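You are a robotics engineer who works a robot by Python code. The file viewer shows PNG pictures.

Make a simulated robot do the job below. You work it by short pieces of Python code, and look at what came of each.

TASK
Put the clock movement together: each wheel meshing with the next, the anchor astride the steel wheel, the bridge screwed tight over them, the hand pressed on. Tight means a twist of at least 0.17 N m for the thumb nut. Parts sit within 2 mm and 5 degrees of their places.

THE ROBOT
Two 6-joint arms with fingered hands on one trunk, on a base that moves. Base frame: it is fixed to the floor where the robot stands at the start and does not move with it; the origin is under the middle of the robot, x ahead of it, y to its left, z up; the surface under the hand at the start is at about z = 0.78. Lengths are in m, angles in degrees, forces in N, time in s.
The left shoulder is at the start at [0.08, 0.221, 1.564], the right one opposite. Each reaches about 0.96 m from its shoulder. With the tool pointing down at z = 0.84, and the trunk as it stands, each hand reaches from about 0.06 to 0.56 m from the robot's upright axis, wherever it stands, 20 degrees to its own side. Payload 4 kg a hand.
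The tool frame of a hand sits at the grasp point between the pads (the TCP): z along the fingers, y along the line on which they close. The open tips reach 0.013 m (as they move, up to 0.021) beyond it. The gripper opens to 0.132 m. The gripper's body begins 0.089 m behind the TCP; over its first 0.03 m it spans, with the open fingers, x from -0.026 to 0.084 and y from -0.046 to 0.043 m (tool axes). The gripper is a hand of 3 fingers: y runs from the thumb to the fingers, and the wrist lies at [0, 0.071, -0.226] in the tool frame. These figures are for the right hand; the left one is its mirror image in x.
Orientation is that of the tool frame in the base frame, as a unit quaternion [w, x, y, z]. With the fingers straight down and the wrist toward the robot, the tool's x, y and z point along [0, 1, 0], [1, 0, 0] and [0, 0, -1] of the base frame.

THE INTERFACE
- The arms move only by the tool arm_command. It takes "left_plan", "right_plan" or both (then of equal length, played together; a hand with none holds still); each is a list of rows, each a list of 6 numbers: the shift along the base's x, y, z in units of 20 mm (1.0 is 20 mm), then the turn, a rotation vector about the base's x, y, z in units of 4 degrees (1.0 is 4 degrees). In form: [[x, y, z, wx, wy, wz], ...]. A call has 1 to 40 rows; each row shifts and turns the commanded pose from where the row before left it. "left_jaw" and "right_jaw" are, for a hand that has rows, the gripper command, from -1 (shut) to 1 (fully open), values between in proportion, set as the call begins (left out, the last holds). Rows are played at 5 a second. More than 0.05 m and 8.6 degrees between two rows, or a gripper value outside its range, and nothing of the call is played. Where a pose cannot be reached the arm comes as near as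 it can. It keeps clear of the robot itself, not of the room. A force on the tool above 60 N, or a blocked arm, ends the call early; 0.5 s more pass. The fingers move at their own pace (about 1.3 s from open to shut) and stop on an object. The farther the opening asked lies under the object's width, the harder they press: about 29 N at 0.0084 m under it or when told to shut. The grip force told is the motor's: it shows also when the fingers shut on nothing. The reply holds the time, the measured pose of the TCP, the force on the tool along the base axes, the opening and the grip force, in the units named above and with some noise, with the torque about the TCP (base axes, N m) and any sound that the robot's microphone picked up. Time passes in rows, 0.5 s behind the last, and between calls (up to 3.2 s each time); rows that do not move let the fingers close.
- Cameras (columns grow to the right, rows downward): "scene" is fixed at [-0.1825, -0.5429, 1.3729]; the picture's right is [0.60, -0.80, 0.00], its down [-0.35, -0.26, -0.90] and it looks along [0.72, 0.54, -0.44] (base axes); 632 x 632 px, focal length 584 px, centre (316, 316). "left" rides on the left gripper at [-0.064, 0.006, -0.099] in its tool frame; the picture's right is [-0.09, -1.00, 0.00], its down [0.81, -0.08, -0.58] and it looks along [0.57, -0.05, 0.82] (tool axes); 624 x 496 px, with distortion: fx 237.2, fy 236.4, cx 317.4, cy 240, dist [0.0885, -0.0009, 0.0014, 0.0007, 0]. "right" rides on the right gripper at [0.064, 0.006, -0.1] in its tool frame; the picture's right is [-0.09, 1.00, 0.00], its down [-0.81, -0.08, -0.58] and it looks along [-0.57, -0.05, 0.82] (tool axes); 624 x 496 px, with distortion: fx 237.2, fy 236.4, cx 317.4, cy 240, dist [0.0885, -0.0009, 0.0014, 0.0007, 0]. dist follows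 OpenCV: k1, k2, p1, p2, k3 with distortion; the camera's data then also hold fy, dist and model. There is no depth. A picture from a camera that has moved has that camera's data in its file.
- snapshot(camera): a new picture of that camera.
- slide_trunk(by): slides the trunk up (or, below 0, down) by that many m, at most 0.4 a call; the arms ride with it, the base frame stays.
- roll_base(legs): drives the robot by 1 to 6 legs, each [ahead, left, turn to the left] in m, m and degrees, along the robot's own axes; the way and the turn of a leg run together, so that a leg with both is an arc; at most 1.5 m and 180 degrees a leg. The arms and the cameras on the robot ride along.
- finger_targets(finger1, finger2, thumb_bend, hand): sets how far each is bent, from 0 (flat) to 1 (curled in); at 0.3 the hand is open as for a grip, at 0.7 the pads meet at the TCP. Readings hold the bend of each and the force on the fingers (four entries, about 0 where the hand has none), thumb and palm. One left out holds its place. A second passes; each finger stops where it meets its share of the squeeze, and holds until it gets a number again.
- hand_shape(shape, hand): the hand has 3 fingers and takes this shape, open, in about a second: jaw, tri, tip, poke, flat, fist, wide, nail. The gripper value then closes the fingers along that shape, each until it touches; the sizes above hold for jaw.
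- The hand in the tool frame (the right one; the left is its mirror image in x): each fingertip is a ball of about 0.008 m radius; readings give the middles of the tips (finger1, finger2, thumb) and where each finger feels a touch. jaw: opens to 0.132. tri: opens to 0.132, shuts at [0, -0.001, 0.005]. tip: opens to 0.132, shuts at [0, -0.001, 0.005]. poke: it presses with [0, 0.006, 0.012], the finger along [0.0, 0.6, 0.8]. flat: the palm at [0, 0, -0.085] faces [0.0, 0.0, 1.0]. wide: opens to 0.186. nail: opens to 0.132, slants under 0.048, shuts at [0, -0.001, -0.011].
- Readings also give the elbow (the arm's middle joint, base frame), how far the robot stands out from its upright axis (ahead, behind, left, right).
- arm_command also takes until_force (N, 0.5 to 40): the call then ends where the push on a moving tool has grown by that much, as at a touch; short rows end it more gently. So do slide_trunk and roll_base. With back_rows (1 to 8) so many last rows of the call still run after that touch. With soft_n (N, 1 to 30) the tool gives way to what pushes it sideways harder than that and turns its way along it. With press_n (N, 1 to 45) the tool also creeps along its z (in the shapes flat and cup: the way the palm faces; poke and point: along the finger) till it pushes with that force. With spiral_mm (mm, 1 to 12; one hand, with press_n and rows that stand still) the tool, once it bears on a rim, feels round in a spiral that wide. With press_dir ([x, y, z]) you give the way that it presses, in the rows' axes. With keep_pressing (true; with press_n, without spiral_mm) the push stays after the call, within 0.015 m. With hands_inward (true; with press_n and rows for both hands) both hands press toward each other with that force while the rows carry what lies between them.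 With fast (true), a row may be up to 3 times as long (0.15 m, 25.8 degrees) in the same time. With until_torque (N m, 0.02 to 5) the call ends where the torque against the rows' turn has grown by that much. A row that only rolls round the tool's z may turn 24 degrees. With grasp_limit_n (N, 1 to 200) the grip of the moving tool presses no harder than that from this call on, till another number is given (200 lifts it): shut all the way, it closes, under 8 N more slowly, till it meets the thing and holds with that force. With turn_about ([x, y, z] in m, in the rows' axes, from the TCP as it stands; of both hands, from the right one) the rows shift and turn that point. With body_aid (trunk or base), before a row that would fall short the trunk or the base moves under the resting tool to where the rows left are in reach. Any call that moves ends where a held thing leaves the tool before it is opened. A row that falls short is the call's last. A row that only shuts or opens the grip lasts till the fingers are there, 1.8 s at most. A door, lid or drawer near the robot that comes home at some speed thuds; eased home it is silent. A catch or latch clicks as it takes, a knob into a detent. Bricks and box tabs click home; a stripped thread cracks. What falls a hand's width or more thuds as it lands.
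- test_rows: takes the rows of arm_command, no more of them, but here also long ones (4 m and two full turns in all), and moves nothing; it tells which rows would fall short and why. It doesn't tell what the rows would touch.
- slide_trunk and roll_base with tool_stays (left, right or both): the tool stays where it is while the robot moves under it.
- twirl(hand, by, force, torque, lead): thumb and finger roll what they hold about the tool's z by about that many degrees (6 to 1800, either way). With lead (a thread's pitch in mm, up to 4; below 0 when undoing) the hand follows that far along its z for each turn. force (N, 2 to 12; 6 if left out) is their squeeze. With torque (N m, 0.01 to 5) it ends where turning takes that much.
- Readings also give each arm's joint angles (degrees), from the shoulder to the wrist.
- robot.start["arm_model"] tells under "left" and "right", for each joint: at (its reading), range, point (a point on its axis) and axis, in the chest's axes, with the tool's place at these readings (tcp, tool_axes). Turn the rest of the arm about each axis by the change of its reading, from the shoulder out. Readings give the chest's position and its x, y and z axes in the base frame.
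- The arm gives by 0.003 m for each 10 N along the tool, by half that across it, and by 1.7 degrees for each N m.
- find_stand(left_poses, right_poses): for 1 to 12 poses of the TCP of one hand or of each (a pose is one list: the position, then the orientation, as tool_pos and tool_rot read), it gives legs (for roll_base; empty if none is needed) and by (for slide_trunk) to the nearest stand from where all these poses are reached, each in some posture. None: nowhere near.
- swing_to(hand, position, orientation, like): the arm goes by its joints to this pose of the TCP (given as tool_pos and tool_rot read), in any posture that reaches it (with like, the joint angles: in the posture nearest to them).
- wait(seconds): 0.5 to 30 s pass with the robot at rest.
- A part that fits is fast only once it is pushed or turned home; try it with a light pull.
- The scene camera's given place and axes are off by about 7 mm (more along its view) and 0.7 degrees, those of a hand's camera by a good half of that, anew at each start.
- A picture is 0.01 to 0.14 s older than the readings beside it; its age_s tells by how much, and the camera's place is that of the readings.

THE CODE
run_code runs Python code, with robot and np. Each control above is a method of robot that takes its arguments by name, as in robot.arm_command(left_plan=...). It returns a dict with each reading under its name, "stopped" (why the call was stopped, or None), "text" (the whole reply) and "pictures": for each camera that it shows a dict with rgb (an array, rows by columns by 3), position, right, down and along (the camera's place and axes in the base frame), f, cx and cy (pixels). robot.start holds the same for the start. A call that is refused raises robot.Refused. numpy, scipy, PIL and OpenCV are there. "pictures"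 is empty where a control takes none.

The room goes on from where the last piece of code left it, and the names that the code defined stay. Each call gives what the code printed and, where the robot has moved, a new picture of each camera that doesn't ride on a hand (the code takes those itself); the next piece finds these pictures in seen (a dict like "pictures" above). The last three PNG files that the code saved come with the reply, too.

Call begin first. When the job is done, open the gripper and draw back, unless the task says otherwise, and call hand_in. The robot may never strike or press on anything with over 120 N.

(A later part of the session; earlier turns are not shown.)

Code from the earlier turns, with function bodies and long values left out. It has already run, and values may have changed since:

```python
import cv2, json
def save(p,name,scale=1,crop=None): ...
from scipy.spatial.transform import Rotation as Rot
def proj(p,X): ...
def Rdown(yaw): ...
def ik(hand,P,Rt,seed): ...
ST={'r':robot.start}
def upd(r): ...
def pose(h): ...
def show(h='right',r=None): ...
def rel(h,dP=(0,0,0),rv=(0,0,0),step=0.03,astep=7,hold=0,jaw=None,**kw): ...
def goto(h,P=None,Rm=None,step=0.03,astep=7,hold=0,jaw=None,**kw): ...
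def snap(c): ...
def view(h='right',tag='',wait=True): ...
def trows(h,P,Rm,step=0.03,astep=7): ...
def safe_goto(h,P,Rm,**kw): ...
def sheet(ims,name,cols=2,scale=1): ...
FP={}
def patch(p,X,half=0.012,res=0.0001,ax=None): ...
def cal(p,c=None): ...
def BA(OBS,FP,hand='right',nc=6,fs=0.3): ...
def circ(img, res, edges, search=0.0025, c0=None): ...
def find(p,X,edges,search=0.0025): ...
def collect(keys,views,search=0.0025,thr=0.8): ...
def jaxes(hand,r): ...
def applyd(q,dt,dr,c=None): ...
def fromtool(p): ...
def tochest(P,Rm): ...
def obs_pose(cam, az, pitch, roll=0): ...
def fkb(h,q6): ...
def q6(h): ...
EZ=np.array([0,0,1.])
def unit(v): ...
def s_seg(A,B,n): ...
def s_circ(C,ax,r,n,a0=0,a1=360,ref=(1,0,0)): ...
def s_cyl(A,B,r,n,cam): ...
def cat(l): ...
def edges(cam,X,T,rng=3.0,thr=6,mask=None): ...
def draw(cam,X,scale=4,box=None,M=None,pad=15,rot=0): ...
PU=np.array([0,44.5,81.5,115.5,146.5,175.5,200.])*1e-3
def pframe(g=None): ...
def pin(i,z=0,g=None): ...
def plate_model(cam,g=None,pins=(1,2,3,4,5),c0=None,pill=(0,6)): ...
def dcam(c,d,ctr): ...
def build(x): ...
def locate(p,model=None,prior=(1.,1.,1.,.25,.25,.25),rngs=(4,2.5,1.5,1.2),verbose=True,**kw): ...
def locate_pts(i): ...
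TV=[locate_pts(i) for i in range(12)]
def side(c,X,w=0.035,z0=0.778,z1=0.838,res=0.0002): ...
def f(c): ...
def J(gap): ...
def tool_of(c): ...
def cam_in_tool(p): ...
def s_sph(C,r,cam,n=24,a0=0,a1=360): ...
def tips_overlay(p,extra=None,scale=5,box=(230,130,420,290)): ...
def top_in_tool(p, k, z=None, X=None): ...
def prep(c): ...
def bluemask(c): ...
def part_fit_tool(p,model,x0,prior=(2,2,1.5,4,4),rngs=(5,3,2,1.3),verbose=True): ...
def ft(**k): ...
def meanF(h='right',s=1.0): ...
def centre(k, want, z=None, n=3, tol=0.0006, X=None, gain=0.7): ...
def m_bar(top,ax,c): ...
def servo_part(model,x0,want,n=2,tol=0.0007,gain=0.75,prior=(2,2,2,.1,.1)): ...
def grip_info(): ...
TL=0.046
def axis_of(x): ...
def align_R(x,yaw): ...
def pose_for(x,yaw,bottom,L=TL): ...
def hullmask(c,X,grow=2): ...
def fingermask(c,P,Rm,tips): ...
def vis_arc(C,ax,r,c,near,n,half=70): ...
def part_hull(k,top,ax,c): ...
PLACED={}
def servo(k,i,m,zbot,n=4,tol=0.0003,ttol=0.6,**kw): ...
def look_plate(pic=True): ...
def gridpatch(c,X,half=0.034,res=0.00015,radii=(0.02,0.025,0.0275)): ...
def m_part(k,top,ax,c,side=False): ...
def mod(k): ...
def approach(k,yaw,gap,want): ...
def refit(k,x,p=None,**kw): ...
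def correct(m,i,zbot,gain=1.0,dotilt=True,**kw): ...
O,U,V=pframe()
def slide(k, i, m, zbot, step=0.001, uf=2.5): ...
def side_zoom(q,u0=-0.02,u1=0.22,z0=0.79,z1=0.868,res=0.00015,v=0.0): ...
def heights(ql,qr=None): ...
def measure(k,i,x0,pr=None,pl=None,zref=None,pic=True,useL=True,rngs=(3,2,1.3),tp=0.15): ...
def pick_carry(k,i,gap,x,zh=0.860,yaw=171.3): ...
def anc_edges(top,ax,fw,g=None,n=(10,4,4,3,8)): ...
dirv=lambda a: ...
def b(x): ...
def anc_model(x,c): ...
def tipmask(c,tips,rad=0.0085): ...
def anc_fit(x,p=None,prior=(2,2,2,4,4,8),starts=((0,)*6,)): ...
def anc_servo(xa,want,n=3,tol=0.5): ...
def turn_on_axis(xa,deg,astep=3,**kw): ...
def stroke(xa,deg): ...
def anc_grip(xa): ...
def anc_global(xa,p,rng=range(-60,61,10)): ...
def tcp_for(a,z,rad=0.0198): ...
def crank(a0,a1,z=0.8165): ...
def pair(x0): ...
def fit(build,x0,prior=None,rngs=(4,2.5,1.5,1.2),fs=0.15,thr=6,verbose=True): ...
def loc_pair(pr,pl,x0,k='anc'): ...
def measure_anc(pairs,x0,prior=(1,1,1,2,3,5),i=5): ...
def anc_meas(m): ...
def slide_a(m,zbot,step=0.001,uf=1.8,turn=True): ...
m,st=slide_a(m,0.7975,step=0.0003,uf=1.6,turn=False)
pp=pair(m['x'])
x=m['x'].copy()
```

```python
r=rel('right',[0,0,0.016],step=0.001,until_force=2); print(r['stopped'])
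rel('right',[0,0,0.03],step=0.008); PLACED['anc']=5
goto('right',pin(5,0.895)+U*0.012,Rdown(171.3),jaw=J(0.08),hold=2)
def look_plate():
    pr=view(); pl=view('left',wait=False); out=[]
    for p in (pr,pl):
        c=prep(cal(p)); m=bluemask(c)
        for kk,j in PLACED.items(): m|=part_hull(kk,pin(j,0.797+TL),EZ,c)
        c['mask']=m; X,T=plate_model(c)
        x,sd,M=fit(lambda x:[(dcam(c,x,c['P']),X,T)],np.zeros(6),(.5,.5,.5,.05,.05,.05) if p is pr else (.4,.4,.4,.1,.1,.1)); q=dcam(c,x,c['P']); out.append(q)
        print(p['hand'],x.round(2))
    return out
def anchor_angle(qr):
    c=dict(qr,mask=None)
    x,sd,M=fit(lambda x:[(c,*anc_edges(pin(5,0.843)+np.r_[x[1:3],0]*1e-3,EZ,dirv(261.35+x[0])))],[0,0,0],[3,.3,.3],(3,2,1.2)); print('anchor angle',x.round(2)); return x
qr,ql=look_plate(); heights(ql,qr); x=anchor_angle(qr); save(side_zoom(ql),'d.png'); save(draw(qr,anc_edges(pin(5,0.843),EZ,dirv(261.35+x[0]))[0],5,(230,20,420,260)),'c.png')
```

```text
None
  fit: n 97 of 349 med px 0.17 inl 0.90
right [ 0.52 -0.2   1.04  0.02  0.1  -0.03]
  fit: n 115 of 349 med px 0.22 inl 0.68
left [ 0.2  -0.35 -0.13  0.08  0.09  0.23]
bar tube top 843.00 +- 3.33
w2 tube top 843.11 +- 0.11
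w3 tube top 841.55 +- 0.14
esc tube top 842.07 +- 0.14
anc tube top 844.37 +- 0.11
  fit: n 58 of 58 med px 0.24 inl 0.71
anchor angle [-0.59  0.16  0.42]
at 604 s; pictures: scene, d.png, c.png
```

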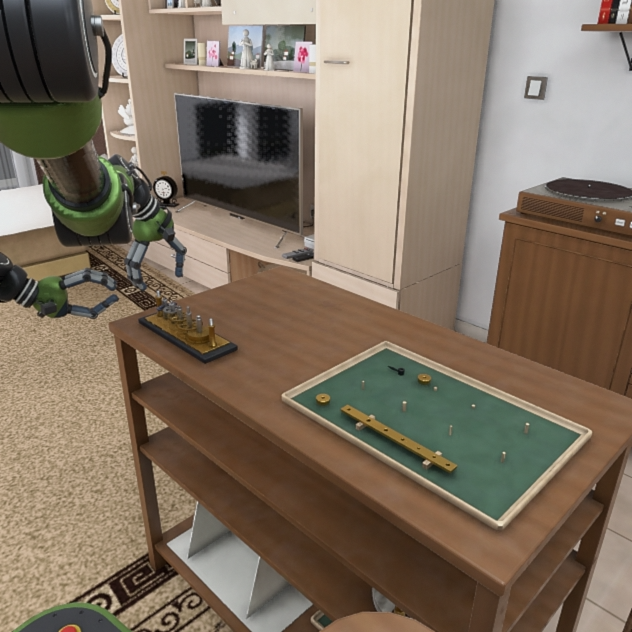

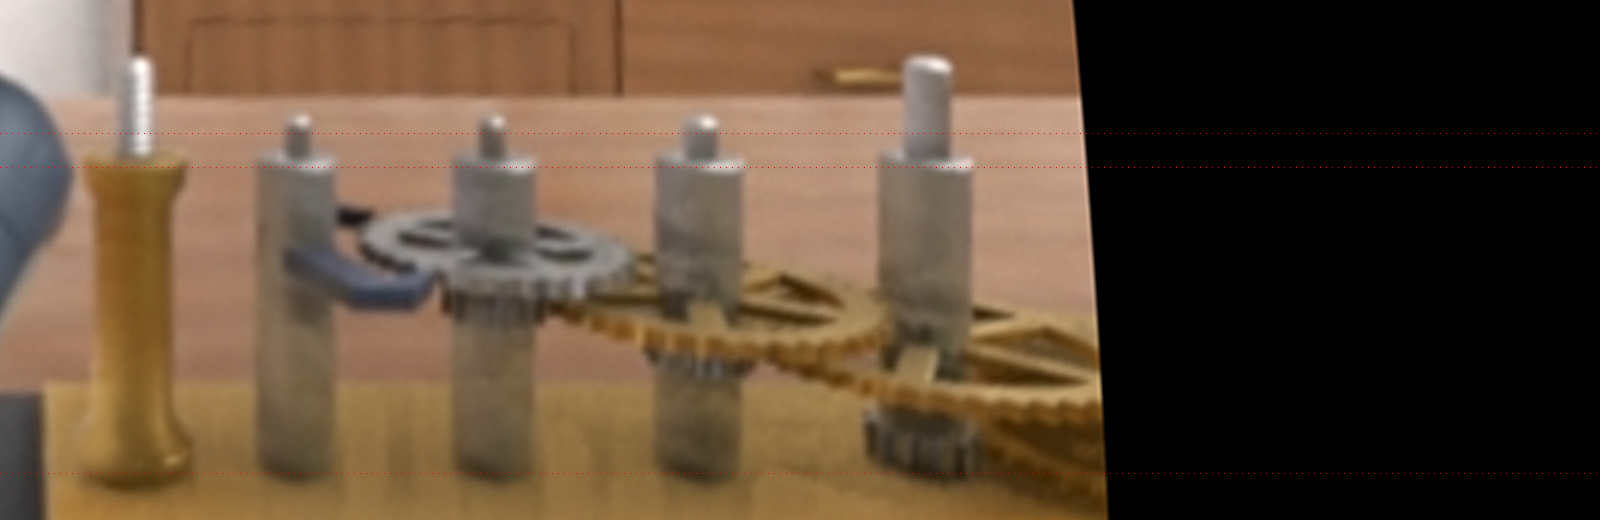

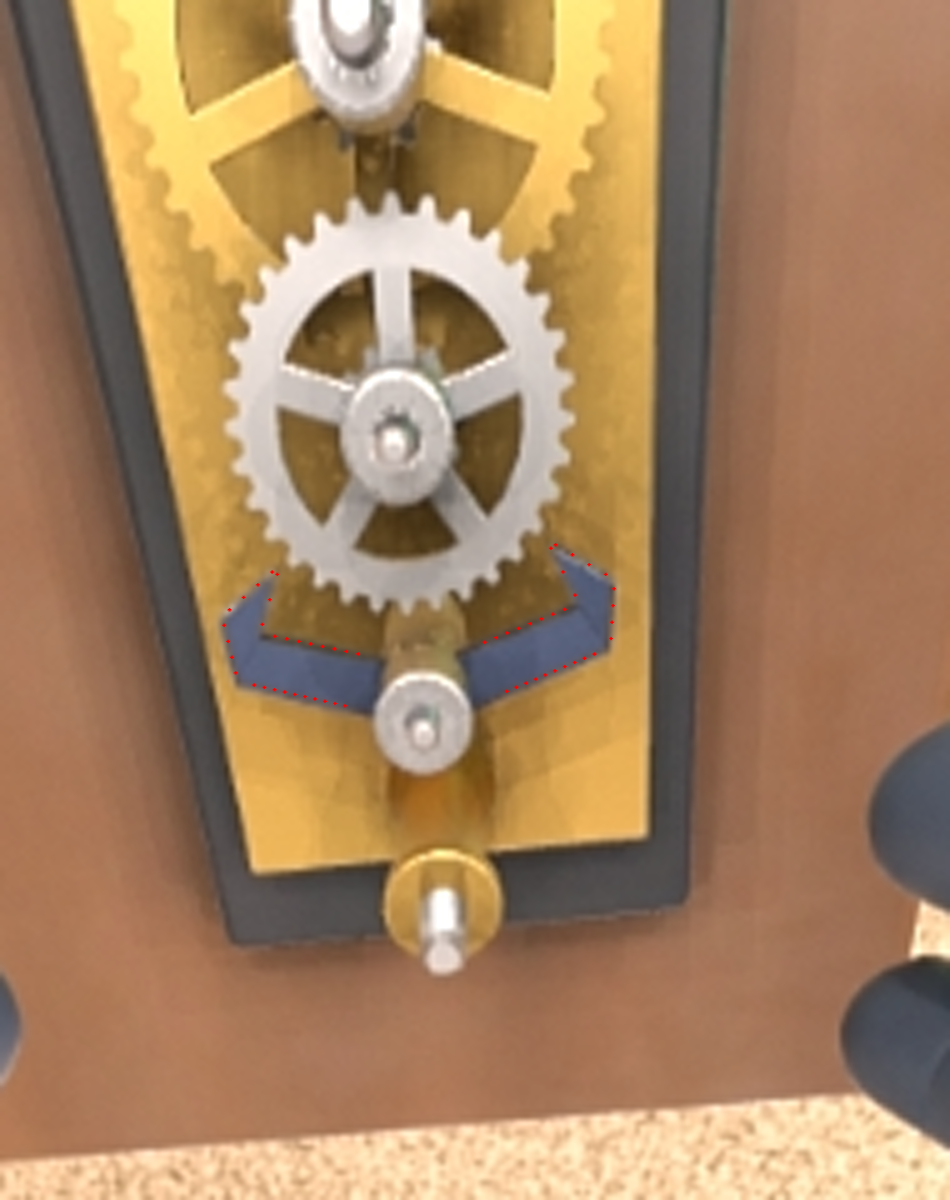

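```python
BG=dict(hw=9.,e0=9.,e1=9.,th=3.5); BH=np.array([3.3,3.95,3.45,2.9,2.4,2.4,3.3])*1e-3
def br_model(C,Rb,c,g=None,holes=range(7),bottom=True):
    # C: top face centre between the end holes; Rb columns: along (barrel end -> anchor end), across, up
    g=g or BG; a,b,n=Rb.T; l=[]; m=1e-3
    Q=[C-a*(0.1+g['e0']*m)-b*g['hw']*m,C+a*(0.1+g['e1']*m)-b*g['hw']*m,C+a*(0.1+g['e1']*m)+b*g['hw']*m,C-a*(0.1+g['e0']*m)+b*g['hw']*m]
    for k,N in enumerate((-b,a,b,-a)):
        nn=50 if k%2==0 else 6
        l.append(s_seg(Q[k],Q[(k+1)%4],nn))
    for j in holes: l.append(s_circ(C+a*(PU[j]-0.1),n,BH[j],14))
    return cat(l)
BC=(FP['h0']+FP['h6'])/2; a=unit(FP['h6']-FP['h0']); a[2]=0; RB=np.stack([a,np.cross(EZ,a),EZ],1)
def b(x):
    g=dict(hw=x[0],e0=x[1],e1=x[2]); out=[(dict(TV[i],mask=None),*br_model(BC,RB,TV[i],g,[])) for i in (1,2,3,6)]
    for i in (8,9):
        s=np.sign((TV[i]['position']-BC)@RB[:,1]); out.append((dict(TV[i],mask=None),*s_seg(BC-RB[:,0]*0.1+s*RB[:,1]*x[0]*1e-3-EZ*x[3]*1e-3,BC+s*RB[:,1]*x[0]*1e-3-EZ*x[3]*1e-3,40)))
    return out
x,sd,M=fit(b,[9,9,9,3.5],[2,2,2,2]); print(x,sd); BG=dict(hw=x[0],e0=x[1],e1=x[2],th=x[3])
save(draw(TV[9],np.r_[b(x)[-1][1],br_model(BC,RB,None)[0]],6,(230,0,380,170)),'c.png')
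cz=ST['r']['chest position'][2]
for dzt in (0,0.08,0.12,0.16,0.19):
    print(dzt)
    for P,yaw in (([0.498,-0.2,0.801],-8.7),([0.498,-0.2,0.87],-8.7),([0.498,-0.2,0.92],-8.7),([0.53,-0.15,0.92],30),([0.53,-0.1,0.92],80),([0.55,0.0,0.92],130),([0.55,0.35,0.92],171),([0.55,0.35,0.85],171)):
        Pc,Rc_=tochest(np.array(P)-[0,0,dzt],Rdown(yaw)); print('   ',P,yaw,ik('right',Pc,Rc_,[0,40,50,-20,-90,-yaw*0.8]))
```

```text
fit: n 489 of 528 med px 0.12 inl 0.98
[ 8.9841 10.8831 11.02   -0.5153] [0.0091 0.0434 0.0495 0.0906]
0
    [0.498, -0.2, 0.801] -8.7 None
    [0.498, -0.2, 0.87] -8.7 None
    [0.498, -0.2, 0.92] -8.7 None
    [0.53, -0.15, 0.92] 30 None
    [0.53, -0.1, 0.92] 80 None
    [0.55, 0.0, 0.92] 130 [ -12.   12.  105.  -36.  -94. -128.]
    [0.55, 0.35, 0.92] 171 [ -45.   31.   74.  -32.  -81. -128.]
    [0.55, 0.35, 0.85] 171 [ -45.   31.   64.  -34.  -72. -122.]
0.08
    [0.498, -0.2, 0.801] -8.7 None
    [0.498, -0.2, 0.87] -8.7 None
    [0.498, -0.2, 0.92] -8.7 None
    [0.53, -0.15, 0.92] 30 None
    [0.53, -0.1, 0.92] 80 [  -1.   13.   89.  -42. -106.  -90.]
    [0.55, 0.0, 0.92] 130 [ -12.    9.   95.  -36.  -84. -120.]
    [0.55, 0.35, 0.92] 171 [ -45.   31.   62.  -34.  -70. -121.]
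    [0.55, 0.35, 0.85] 171 [ -45.   33.   46.  -38.  -59. -113.]
0.12
    [0.498, -0.2, 0.801] -8.7 [  20.   30.   36.   -8. -106.  -10.]
    [0.498, -0.2, 0.87] -8.7 None
    [0.498, -0.2, 0.92] -8.7 None
    [0.53, -0.15, 0.92] 30 None
    [0.53, -0.1, 0.92] 80 [  -1.   13.   83.  -41. -102.  -86.]
    [0.55, 0.0, 0.92] 130 [ -12.    8.   89.  -36.  -78. -117.]
    [0.55, 0.35, 0.92] 171 [ -45.   32.   54.  -36.  -64. -117.]
    [0.55, 0.35, 0.85] 171 [ -45.   39.   29.  -43.  -50. -103.]
0.16
    [0.498, -0.2, 0.801] -8.7 None
    [0.498, -0.2, 0.87] -8.7 [  20.   26.   48.   -8. -114.  -11.]
    [0.498, -0.2, 0.92] -8.7 None
    [0.53, -0.15, 0.92] 30 None
    [0.53, -0.1, 0.92] 80 [ -1.  13.  76. -40. -96. -81.]
    [0.55, 0.0, 0.92] 130 [ -12.    9.   82.  -37.  -73. -113.]
    [0.55, 0.35, 0.92] 171 [ -45.   34.   42.  -39.  -57. -111.]
    [0.55, 0.35, 0.85] 171 None
0.19
    [0.498, -0.2, 0.801] -8.7 None
    [0.498, -0.2, 0.87] -8.7 [  20.   31.   35.   -8. -105.  -10.]
    [0.498, -0.2, 0.92] -8.7 None
    [0.53, -0.15, 0.92] 30 [   9.   25.   54.  -26. -110.  -41.]
    [0.53, -0.1, 0.92] 80 [ -1.  14.  69. -40. -92. -78.]
    [0.55, 0.0, 0.92] 130 [ -12.    9.   76.  -38.  -69. -109.]
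    [0.55, 0.35, 0.92] 171 [ -45.   39.   29.  -43.  -50. -103.]
    [0.55, 0.35, 0.85] 171 None
at 604 s; pictures: c.png
```

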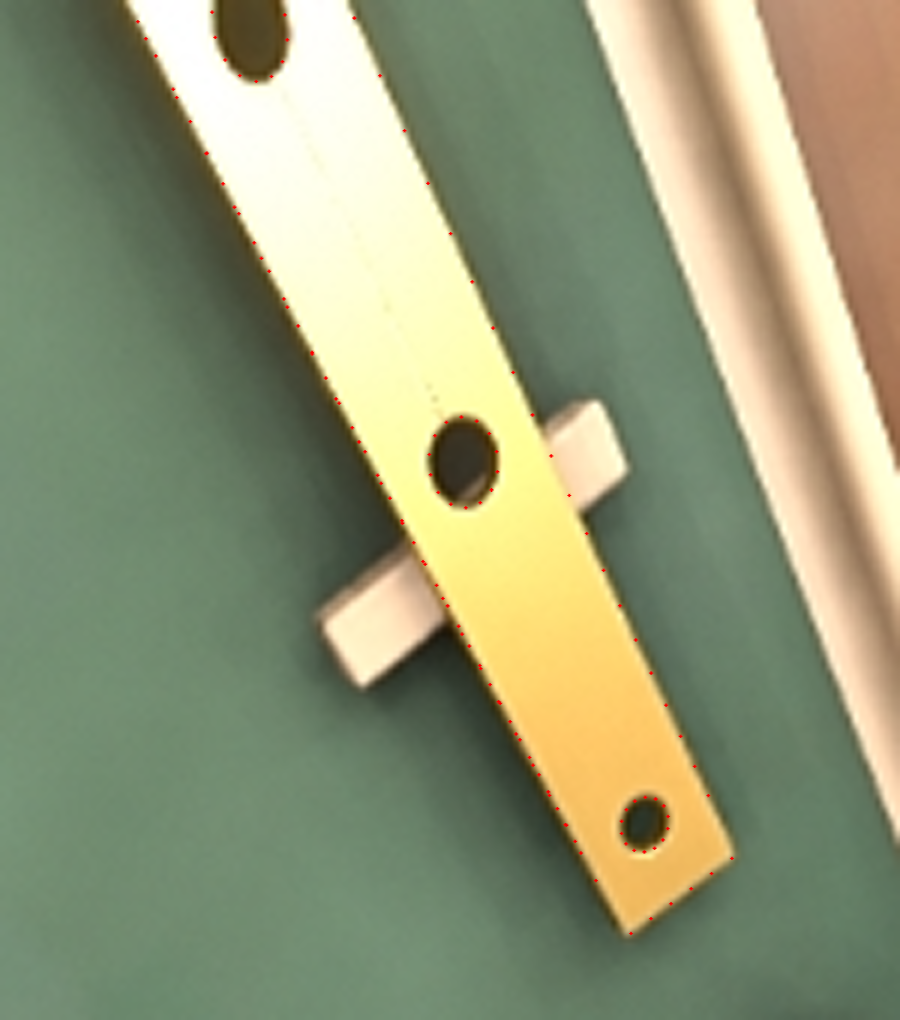

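```python
BG['th']=4.0
rel('right',[0,0,0.025],jaw=J(0.036))
assert safe_goto('right',[0.55,0.0,0.92],Rdown(130),step=0.035)
CZ0=ST['r']['chest position'][2]; LP0=pose('left')
r=upd(robot.slide_trunk(by=0.19)); print(r['stopped'],r['chest position']); show()
for P,yaw in (([0.55,-0.03,0.93],120),([0.53,-0.1,0.91],80),([0.52,-0.16,0.89],30),([0.497,-0.2,0.885],-8.7)):
    assert safe_goto('right',P,Rdown(yaw)); show()
r=upd(robot.slide_trunk(by=-0.06)); p=view(); show(); print(r['chest position']); save(p,'c.png',2)
```

```text
None [0.0017, 0.1734, 1.5753]
right t 611.4 pos [0.552  0.0013 1.1075] yaw 130.1 z [ 0.003  0.003 -1.   ] F [0.3, -0.1, 0.0] M [-0.02, -0.01, 0.03] gap 0.037 grip 0.1 q [-13.0, 11.5, 0.0, 105.4, -35.8, -94.5, -127.3] stop: None
right t 613.4 pos [ 0.5489 -0.0305  0.9322] yaw 119.9 z [-0.006  0.    -1.   ] F [0.2, 1.3, -0.2] M [-0.02, 0.01, 0.0] gap 0.037 grip 0.0 q [-9.3, 9.5, 0.0, 78.3, -39.2, -75.6, -104.9] stop: None
right t 615.1 pos [ 0.5304 -0.0996  0.9091] yaw 79.7 z [ 0.002 -0.002 -1.   ] F [-0.6, 0.1, 0.7] M [0.0, -0.01, 0.03] gap 0.037 grip 0.0 q [-1.3, 13.8, 0.0, 68.8, -40.0, -91.6, -76.2] stop: None
right t 617.9 pos [ 0.5208 -0.1615  0.8893] yaw 30.2 z [ 0.002 -0.001 -1.   ] F [0.5, 0.4, 0.2] M [0.02, 0.03, -0.04] gap 0.037 grip 0.1 q [9.6, 23.7, 0.0, 51.1, -26.1, -105.8, -39.7] stop: None
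right t 619.5 pos [ 0.4961 -0.2006  0.8865] yaw -8.8 z [ 0.  0. -1.] F [-0.2, -0.5, -0.4] M [-0.02, 0.02, -0.01] gap 0.037 grip 0.0 q [19.2, 25.5, 0.0, 47.8, -7.9, -112.3, -10.5] stop: None
right t 621.5 pos [ 0.4962 -0.1991  0.8258] yaw -8.8 z [ 0.  0. -1.] F [-0.2, -0.3, -0.8] M [-0.05, 0.01, -0.02] gap 0.037 grip 0.0 q [19.4, 25.7, 0.0, 47.2, -8.0, -111.9, -10.6] stop: None
[0.0038, 0.1737, 1.5173]
at 621 s; pictures: scene, c.png
```

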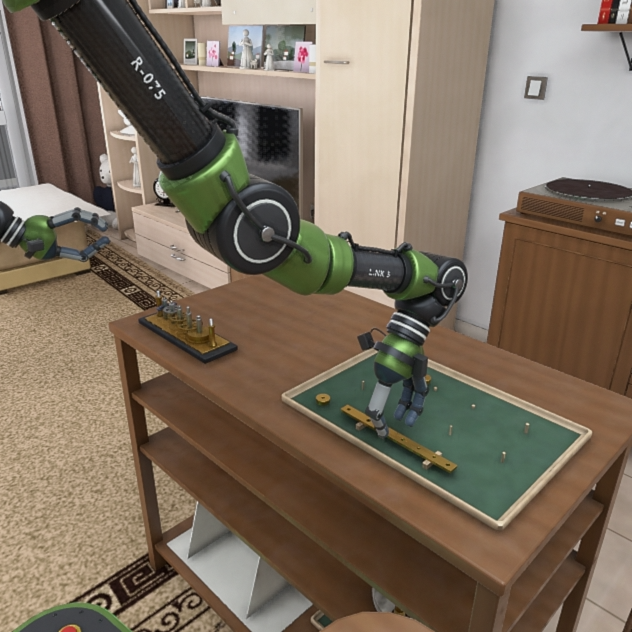

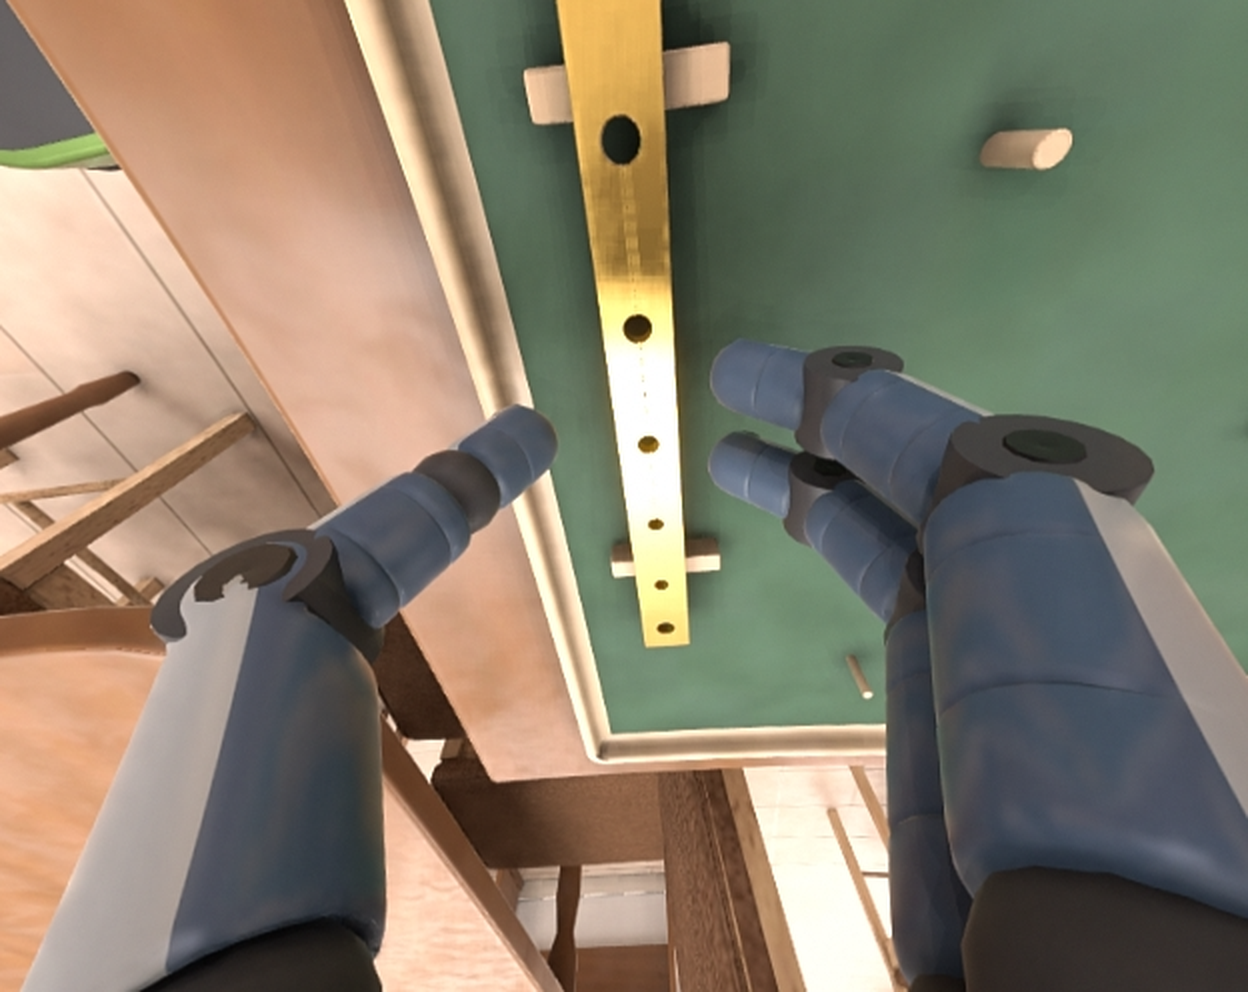

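```python
RB0=np.array([[-1,0,0],[0,1,0],[0,0,-1.]]).T
def br_pose(x): return np.array(x[:3])*1e-3,Rot.from_rotvec(x[3:6],degrees=True).as_matrix()@RB0
def br_fit(x,p=None,prior=(2,2,2,.5,1,2),rngs=(6,4,2.5,1.3),starts=((0,)*6,)):
    p=p or view(); c=prep(cam_in_tool(p)); c['mask']=bluemask(c); best=None
    b=lambda x:[(c,*br_model(*br_pose(x),c))]
    for d in starts:
        y,sd,M=fit(b,np.array(x)+d,prior,rngs,verbose=False); s=((np.abs(((proj(c,b(y)[0][1])-M[0][0])*M[0][1]).sum(1))<0.35)&M[0][2]).sum()
        if best is None or s>best[0]: best=(s,y,sd,M)
    s,y,sd,M=best
    print('  bridge in tool',y.round(2),'sd',sd.round(2),'inl',s,'of',M[0][2].sum())
    return y,draw(c,b(y)[0][1][M[0][2]],3,(220,0,420,420))
P,Rm=tool_of(cal(p)); xb=np.r_[Rm.T@(BC+[-0.001,0.001,0]-P)*1e3,0,0,0]
xb,im=br_fit(xb,p,starts=((0,)*6,(1.5,0,0,0,0,0),(-1.5,0,0,0,0,0),(0,1.5,0,0,0,0),(0,-1.5,0,0,0,0)))
def vpatch(c,X,a,w=0.015,z0=0.78,z1=0.805,res=0.00005):
    gx=np.arange(-w,w,res); gz=np.arange(z1,z0,-res); G=np.array([X[0],X[1],0])[None,None]+gx[None,:,None]*a+gz[:,None,None]*EZ
    uv=proj(c,G.reshape(-1,3)).reshape(len(gz),len(gx),2).astype(np.float32); im=cv2.remap(c['rgb'],uv[...,0],uv[...,1],cv2.INTER_CUBIC).copy()
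    for z in np.arange(np.ceil(z0*500)/500,z1,0.002):
        y=int(round((z1-z)/res)); cv2.line(im,(0,y),(25,y),(255,0,0),1); cv2.putText(im,'%d'%round(z*1000),(27,y+4),0,0.4,(255,255,0),1)
    return im
sheet([vpatch(TV[0],BC-RB[:,0]*0.111,RB[:,1]),vpatch(TV[5],BC+RB[:,1]*0.009*np.sign((TV[5]['position']-BC)@RB[:,1])+RB[:,0]*0.04,RB[:,0])],'d.png'); save(im,'c.png')
```

```text
bridge in tool [ 0.15  3.06 26.94  0.02 -0.09  0.03] sd [0.04 0.02 0.1  0.59 0.06 0.02] inl 165 of 175
at 621 s; pictures: d.png, c.png
```

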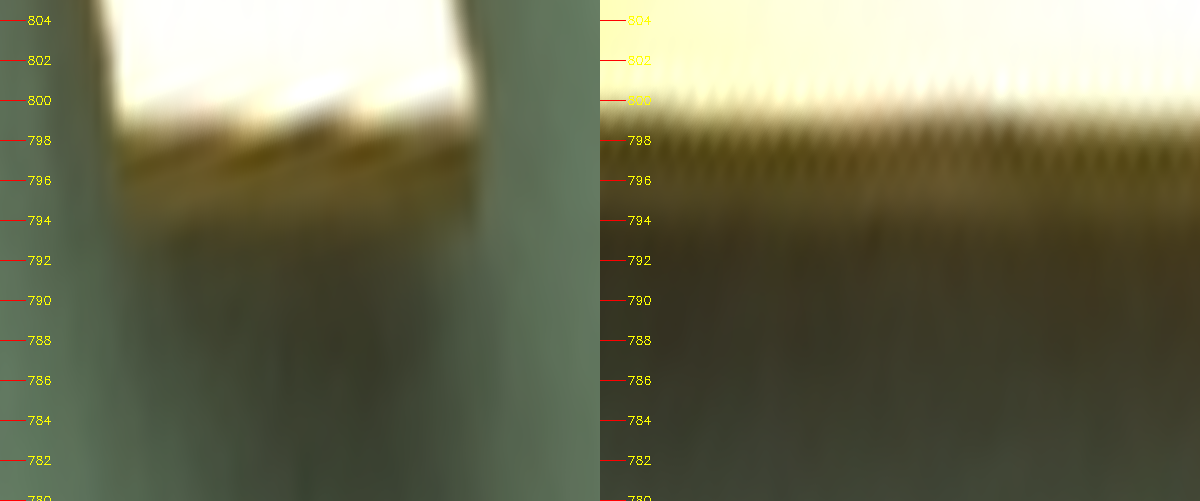

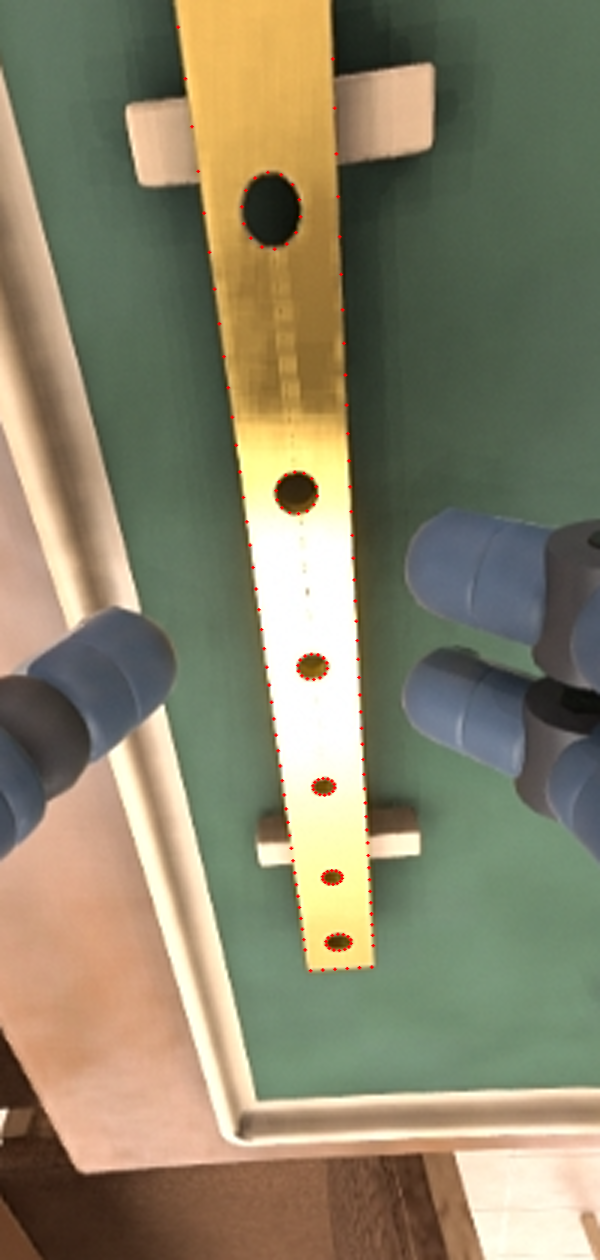

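```python
import inspect
print(BG,BH)
show('right'); show('left')
```

```text
{'hw': np.float64(8.984072621120653), 'e0': np.float64(10.883099089291177), 'e1': np.float64(11.019951607171832), 'th': 4.0} [0.0033 0.004  0.0035 0.0029 0.0024 0.0024 0.0033]
right t 621.5 pos [ 0.4962 -0.1991  0.8258] yaw -8.8 z [ 0.  0. -1.] F [-0.2, -0.3, -0.8] M [-0.05, 0.01, -0.02] gap 0.037 grip 0.0 q [19.4, 25.7, 0.0, 47.2, -8.0, -111.9, -10.6] stop: None
left t 621.5 pos [0.4742 0.4884 1.0084] yaw -18.4 z [ 0.8   -0.599 -0.002] F [0.4, 0.0, -0.2] M [0.04, -0.01, -0.02] gap 0.0132 grip 0.0 q [46.3, -10.5, 0.0, 95.4, 50.7, -81.8, -89.1] stop: None
at 621 s; pictures: none, as the robot has not moved
```

```python
BG['th']=5.0
p=view()
xb,im=br_fit(xb,p)
save(p,'r.png',1.5)
s=snap('scene'); save(s,'s.png',1.5)
```

```text
  bridge in tool [ 0.14  3.09 26.86 -0.16 -0.08  0.02] sd [0.04 0.02 0.11 0.6  0.07 0.02] inl 160 of 175
at 622 s; pictures: scene, r.png, s.png
```

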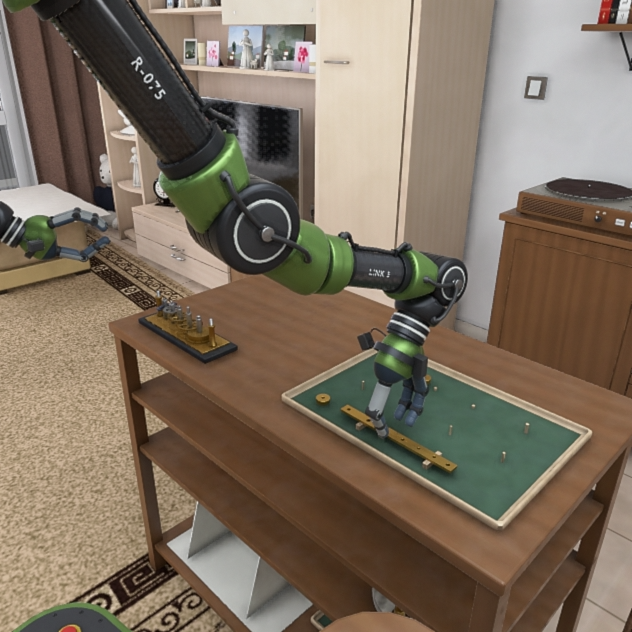

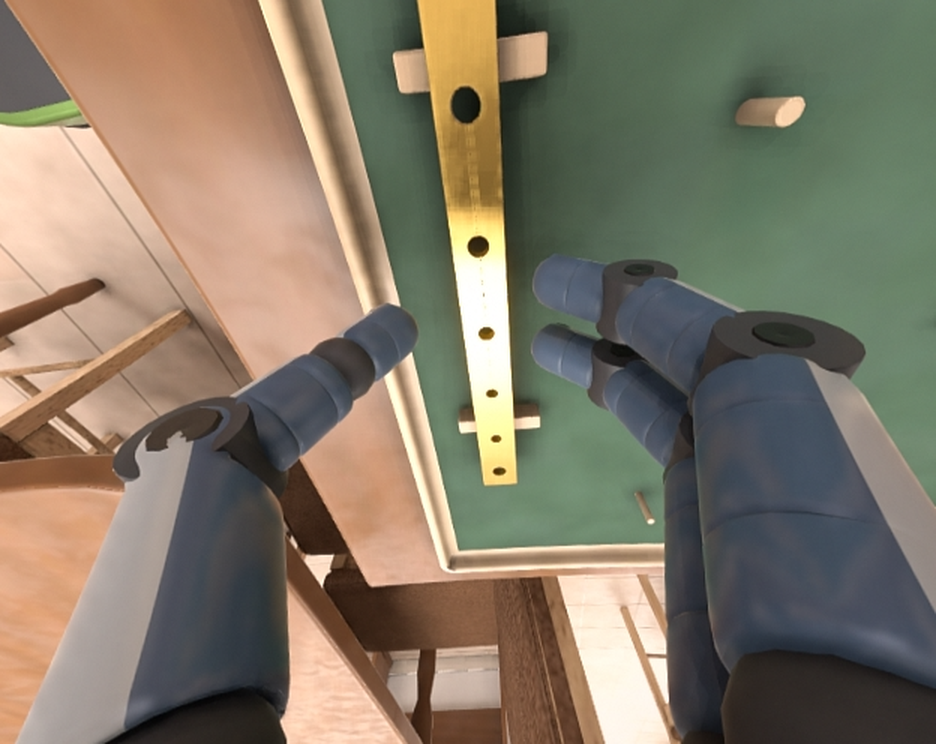

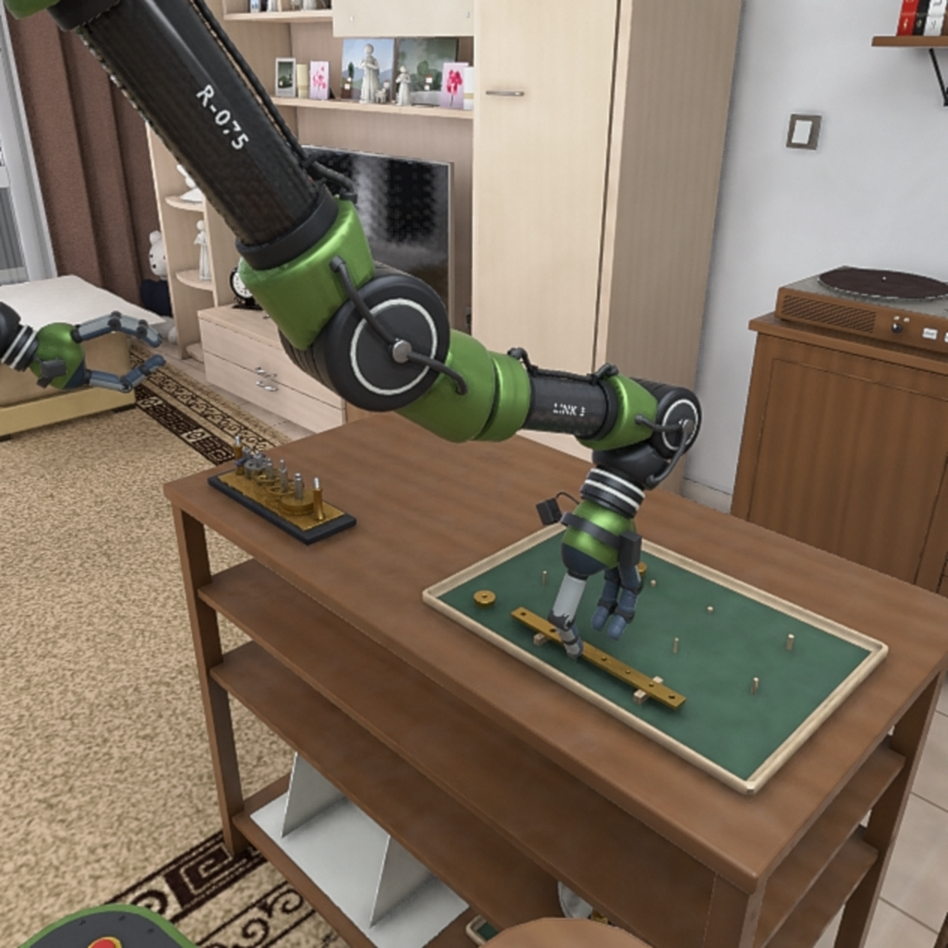

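```python
P,Rm=pose('right')
want=np.array([1.1,0.6,9.0])
d=Rm@(xb[:3]-want)*1e-3
print(d)
print(trows('right',P+d,Rm)[:120])
r=rel('right',d,step=0.005,jaw=J(0.031),hold=1,until_force=3); show('right')
x0=xb.copy(); x0[:3]=want
p=view(); xb,im=br_fit(x0,p); save(im,'a.png'); grip_info()
```

```text
[ 0.0023 -0.0013 -0.0179]
every row is in reach
right fingertips at the last pose, as now bent (base frame): [[0.526, -0.192, 0.803], [0.522, -0.2
right t 623.3 pos [ 0.4985 -0.1999  0.8084] yaw -8.9 z [-0.003  0.003 -1.   ] F [-1.0, 1.0, 0.7] M [-0.01, 0.02, 0.03] gap 0.0316 grip 0.1 q [19.4, 28.7, 0.0, 39.1, -7.7, -107.0, -10.0] stop: None
  bridge in tool [ 0.61  1.35  9.58 -0.46 -0.13  0.05] sd [0.04 0.02 0.09 0.56 0.05 0.02] inl 161 of 174
  gap 0.0316 grip 0.1 forces [0.0, 0.0, 0.0, 0.1, 0.1, 0.0] touch None tips [[0.0131, 0.0243, 0.0049], [-0.0122, 0.0223, 0.0048], [0.0005, -0.0238, 0.0039]] F [0.36, 0.03, 0.19] None
at 624 s; pictures: scene, a.png
```

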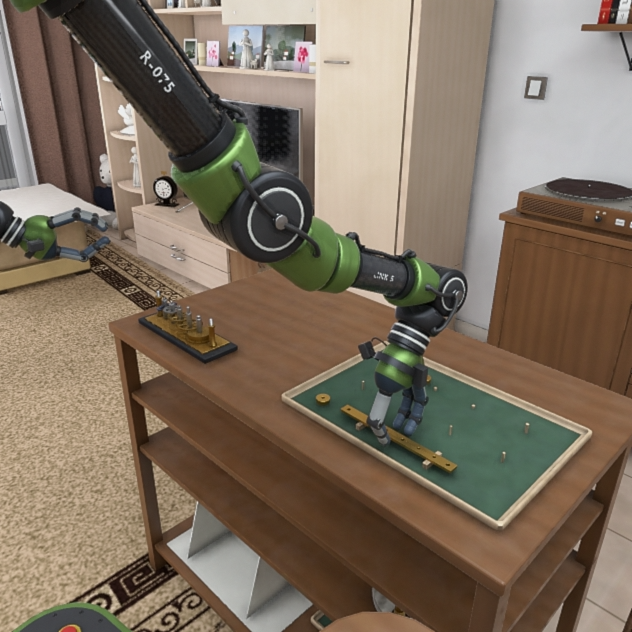

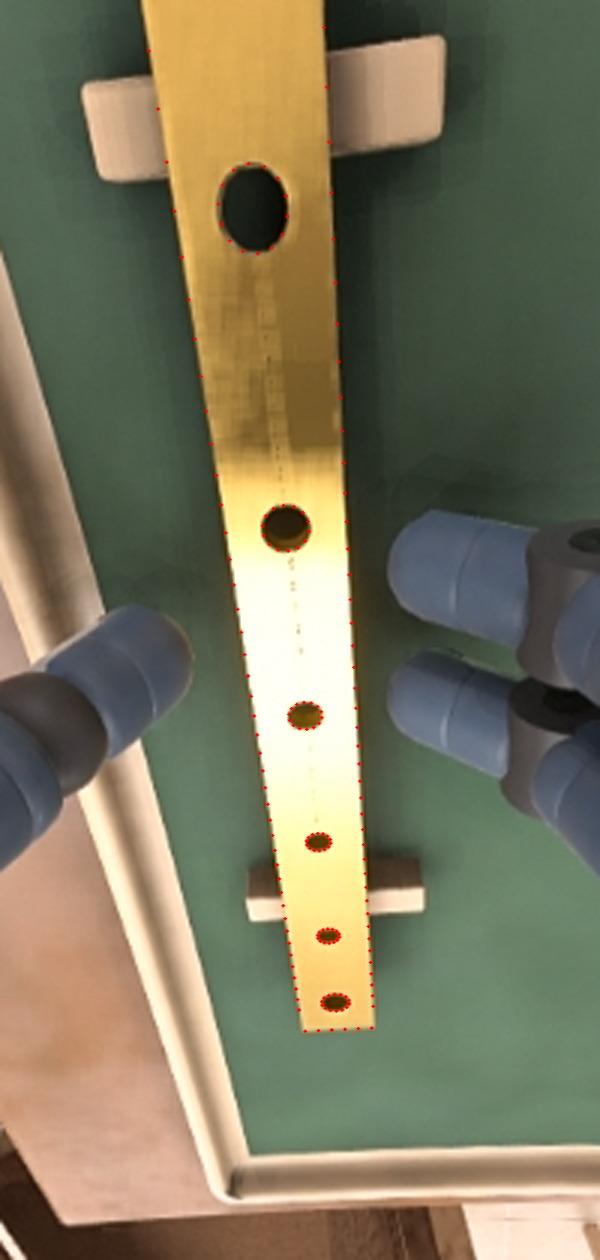

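```python
P,Rm=pose('right')
want=np.array([1.0,0.6,2.1])
d=Rm@(xb[:3]-want)*1e-3
r=rel('right',d,step=0.003,hold=1,until_force=3); show('right')
x0=xb.copy(); x0[:3]=want
p=view(); xb,im=br_fit(x0,p); save(im,'a.png'); grip_info()
```

```text
right t 624.8 pos [ 0.4998 -0.2001  0.7999] yaw -8.9 z [-0.003  0.003 -1.   ] F [-0.1, -1.0, -0.2] M [0.01, 0.0, 0.0] gap 0.0316 grip 0.0 q [19.5, 30.3, 0.0, 34.8, -7.7, -104.4, -9.7] stop: None
  bridge in tool [ 1.37  0.48  2.23 -0.66 -0.25  0.06] sd [0.03 0.01 0.08 0.51 0.05 0.02] inl 151 of 173
  gap 0.0316 grip 0.1 forces [0.0, 0.0, 0.0, 0.0, 0.1, 0.1] touch None tips [[0.0131, 0.0243, 0.0049], [-0.0122, 0.0223, 0.0048], [0.0005, -0.0238, 0.0039]] F [-0.45, -0.07, -0.02] None
at 625 s; pictures: scene, a.png
```

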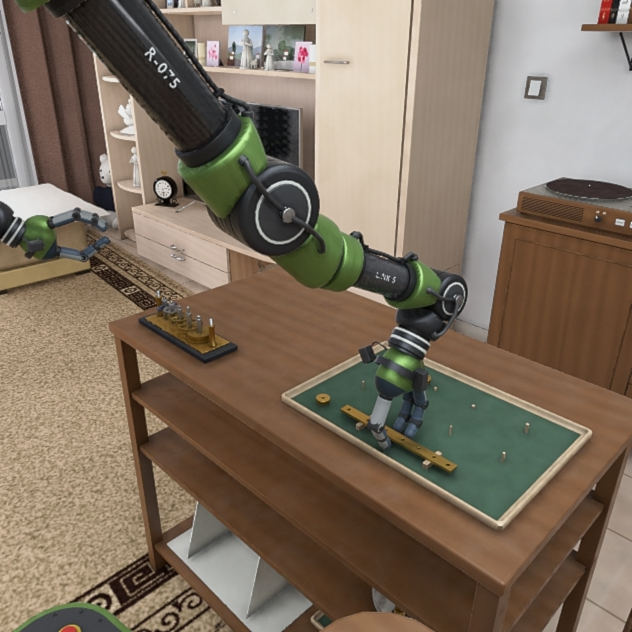

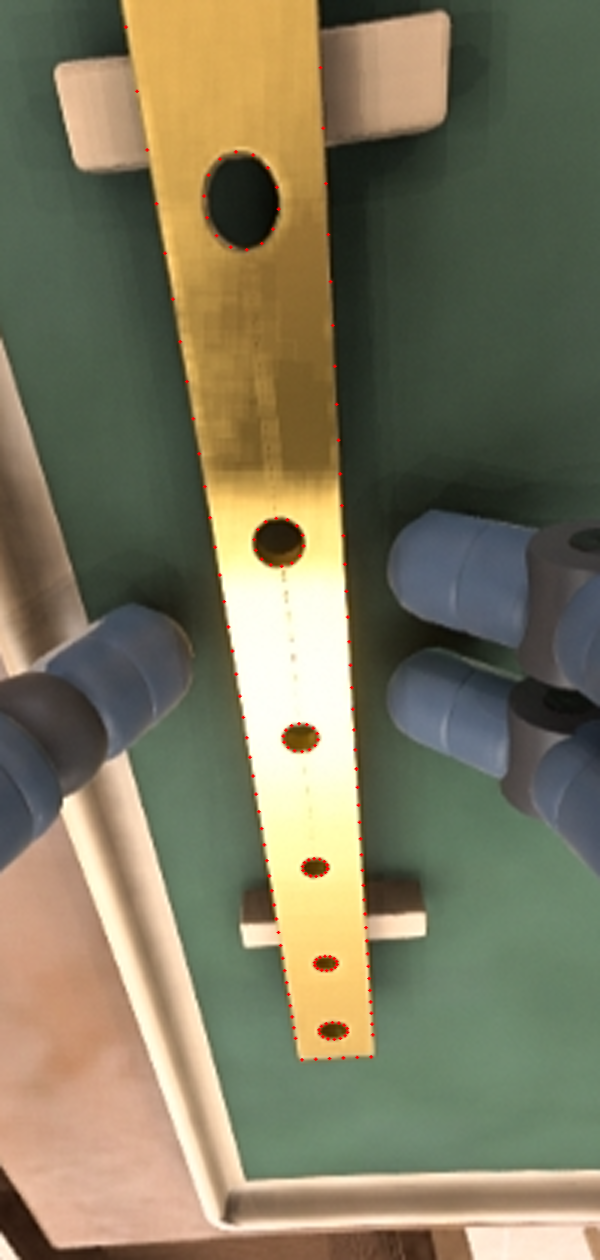

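```python
r=rel('right',hold=3,jaw=J(0.020),grasp_limit_n=12); grip_info()
r=rel('right',hold=5,jaw=J(0.010),grasp_limit_n=12); grip_info(); show('right')
p=view(); xb,im=br_fit(xb,p,prior=(2,2,2,2,1,2)); save(im,'a.png'); grip_info()
```

```text
gap 0.0199 grip 0.0 forces [0.0, 0.0, 0.1, 0.0, 0.1, 0.0] touch None tips [[0.0113, 0.0181, 0.005], [-0.0116, 0.0184, 0.0056], [-0.0006, -0.0201, 0.0043]] F [0.04, -0.11, 0.0] None
  gap 0.0161 grip 12.7 forces [4.5, 5.3, 0.1, 0.0, 9.6, 0.0] touch [[0.0117, 0.0091, 0.005], [-0.0114, 0.0092, 0.0045], [0.0005, -0.0089, 0.0026]] tips [[0.0123, 0.0154, 0.0051], [-0.0118, 0.0153, 0.0051], [0.0005, -0.0155, 0.0031]] F [0.12, -0.16, 0.1] None
right t 628.5 pos [ 0.4993 -0.2007  0.8009] yaw -8.9 z [-0.003  0.003 -1.   ] F [-0.7, -0.2, 0.2] M [0.0, 0.0, 0.01] gap 0.0161 grip 12.7 q [19.5, 30.5, 0.0, 34.4, -7.7, -104.1, -9.7] stop: None
  bridge in tool [ 1.37  0.07  1.45  0.57 -0.19  0.43] sd [0.03 0.02 0.07 0.63 0.05 0.02] inl 154 of 172
  gap 0.0161 grip 11.5 forces [4.5, 5.2, 0.1, 0.1, 9.6, 0.1] touch [[0.012, 0.0095, 0.0045], [-0.0106, 0.0089, 0.0048], [0.0001, -0.0084, 0.0034]] tips [[0.0123, 0.0154, 0.0051], [-0.0118, 0.0153, 0.0051], [0.0005, -0.0155, 0.0031]] F [-0.09, 0.02, -0.07] None
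at 629 s; pictures: scene, a.png
```

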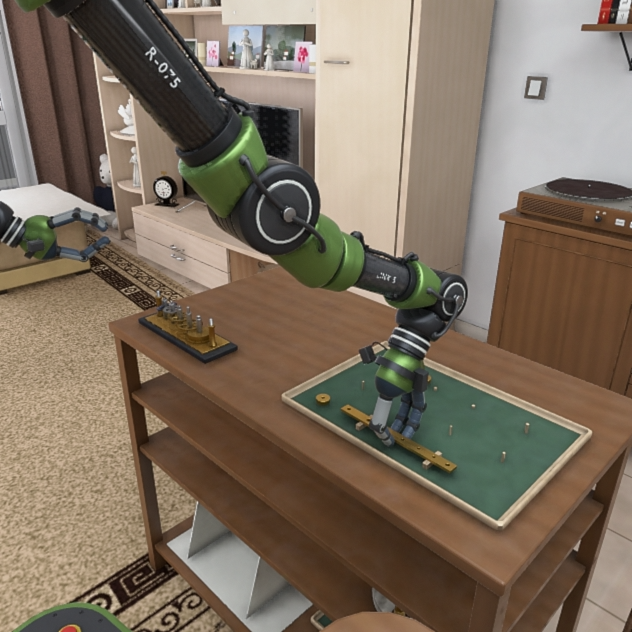

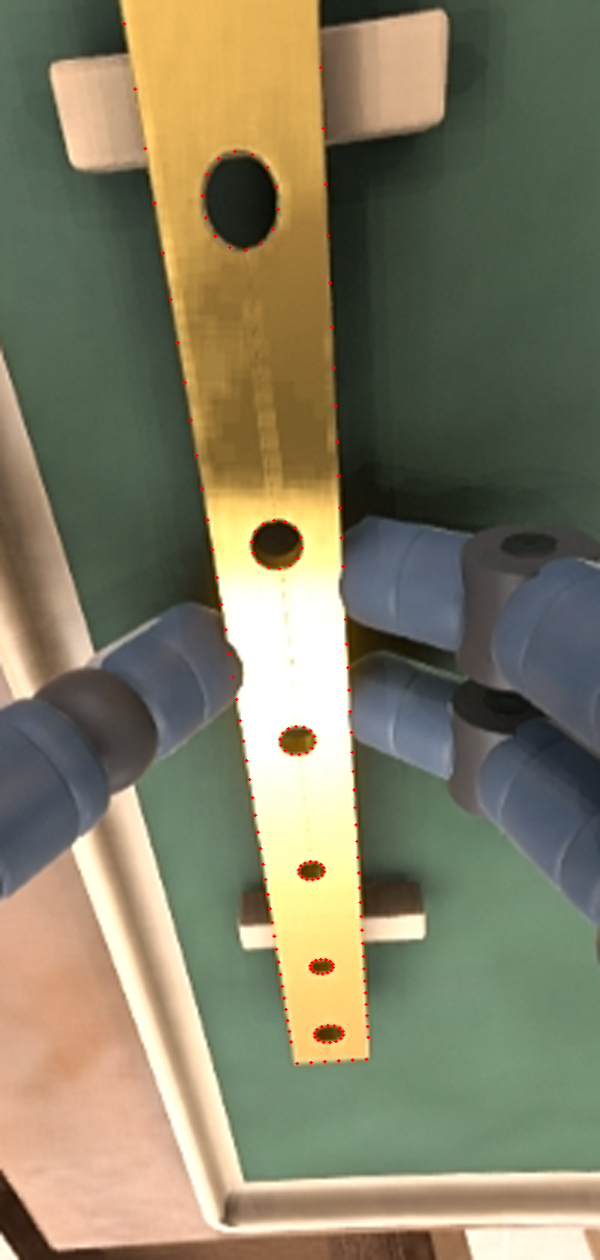

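```python
r=rel('right',[0,0,0.012],step=0.003,hold=2); show('right'); grip_info()
p=view(); xb,im=br_fit(xb,p,prior=(2,2,2,3,3,2),starts=((0,)*6,(0,0,0,0,2,0),(0,0,0,0,-2,0),(0,0,0,5,0,0),(0,0,0,-5,0,0))); save(im,'a.png'); grip_info()
print(meanF('right',1.0), ST['r'].keys())
```

```text
right t 630.3 pos [ 0.4975 -0.2001  0.8135] yaw -8.9 z [-0.003  0.003 -1.   ] F [0.1, 0.2, -1.6] M [0.02, -0.01, 0.0] gap 0.016 grip 12.0 q [19.5, 28.2, 0.0, 40.7, -7.8, -108.1, -10.2] stop: None
  gap 0.016 grip 12.0 forces [4.6, 5.1, 0.0, 0.1, 9.5, 0.1] touch [[0.0116, 0.0086, 0.0049], [-0.011, 0.009, 0.0048], [0.0003, -0.0096, 0.0029]] tips [[0.0123, 0.0154, 0.0051], [-0.0118, 0.0153, 0.0051], [0.0005, -0.0155, 0.0031]] F [-0.18, -0.06, -1.21] None
  bridge in tool [1.44 0.13 1.32 1.88 0.62 0.62] sd [0.03 0.02 0.08 0.73 0.05 0.02] inl 147 of 170
  gap 0.016 grip 12.1 forces [4.6, 5.0, 0.1, 0.0, 9.6, 0.1] touch [[0.0127, 0.0087, 0.0052], [-0.0106, 0.0088, 0.0059], [0.0002, -0.0091, 0.0029]] tips [[0.0123, 0.0154, 0.0051], [-0.0118, 0.0153, 0.0051], [0.0005, -0.0155, 0.0031]] F [-0.22, -0.04, -1.35] None
[ 0.   -0.01 -1.54] dict_keys(['stopped', 'text', 'time', 'left_tool_pos', 'left_tool_rot', 'left_wrist_force', 'left_mean force', 'left_moment', 'left_finger_gap', 'left_grasp_force', 'left_shape', 'left_bend', 'left_finger forces', 'left_fingertips', 'left_joint angles', 'left_elbow', 'right_tool_pos', 'right_tool_rot', 'right_wrist_force', 'right_mean force', 'right_moment', 'right_finger_gap', 'right_grasp_force', 'right_shape', 'right_bend', 'right_finger forces', 'right_fingertips', 'right_touch', 'right_joint angles', 'right_elbow', 'trunk travel left (down, up)', 'robot x, y, heading', 'stands out', 'chest position', 'chest axes', 'pictures'])
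at 632 s; pictures: scene, a.png
```

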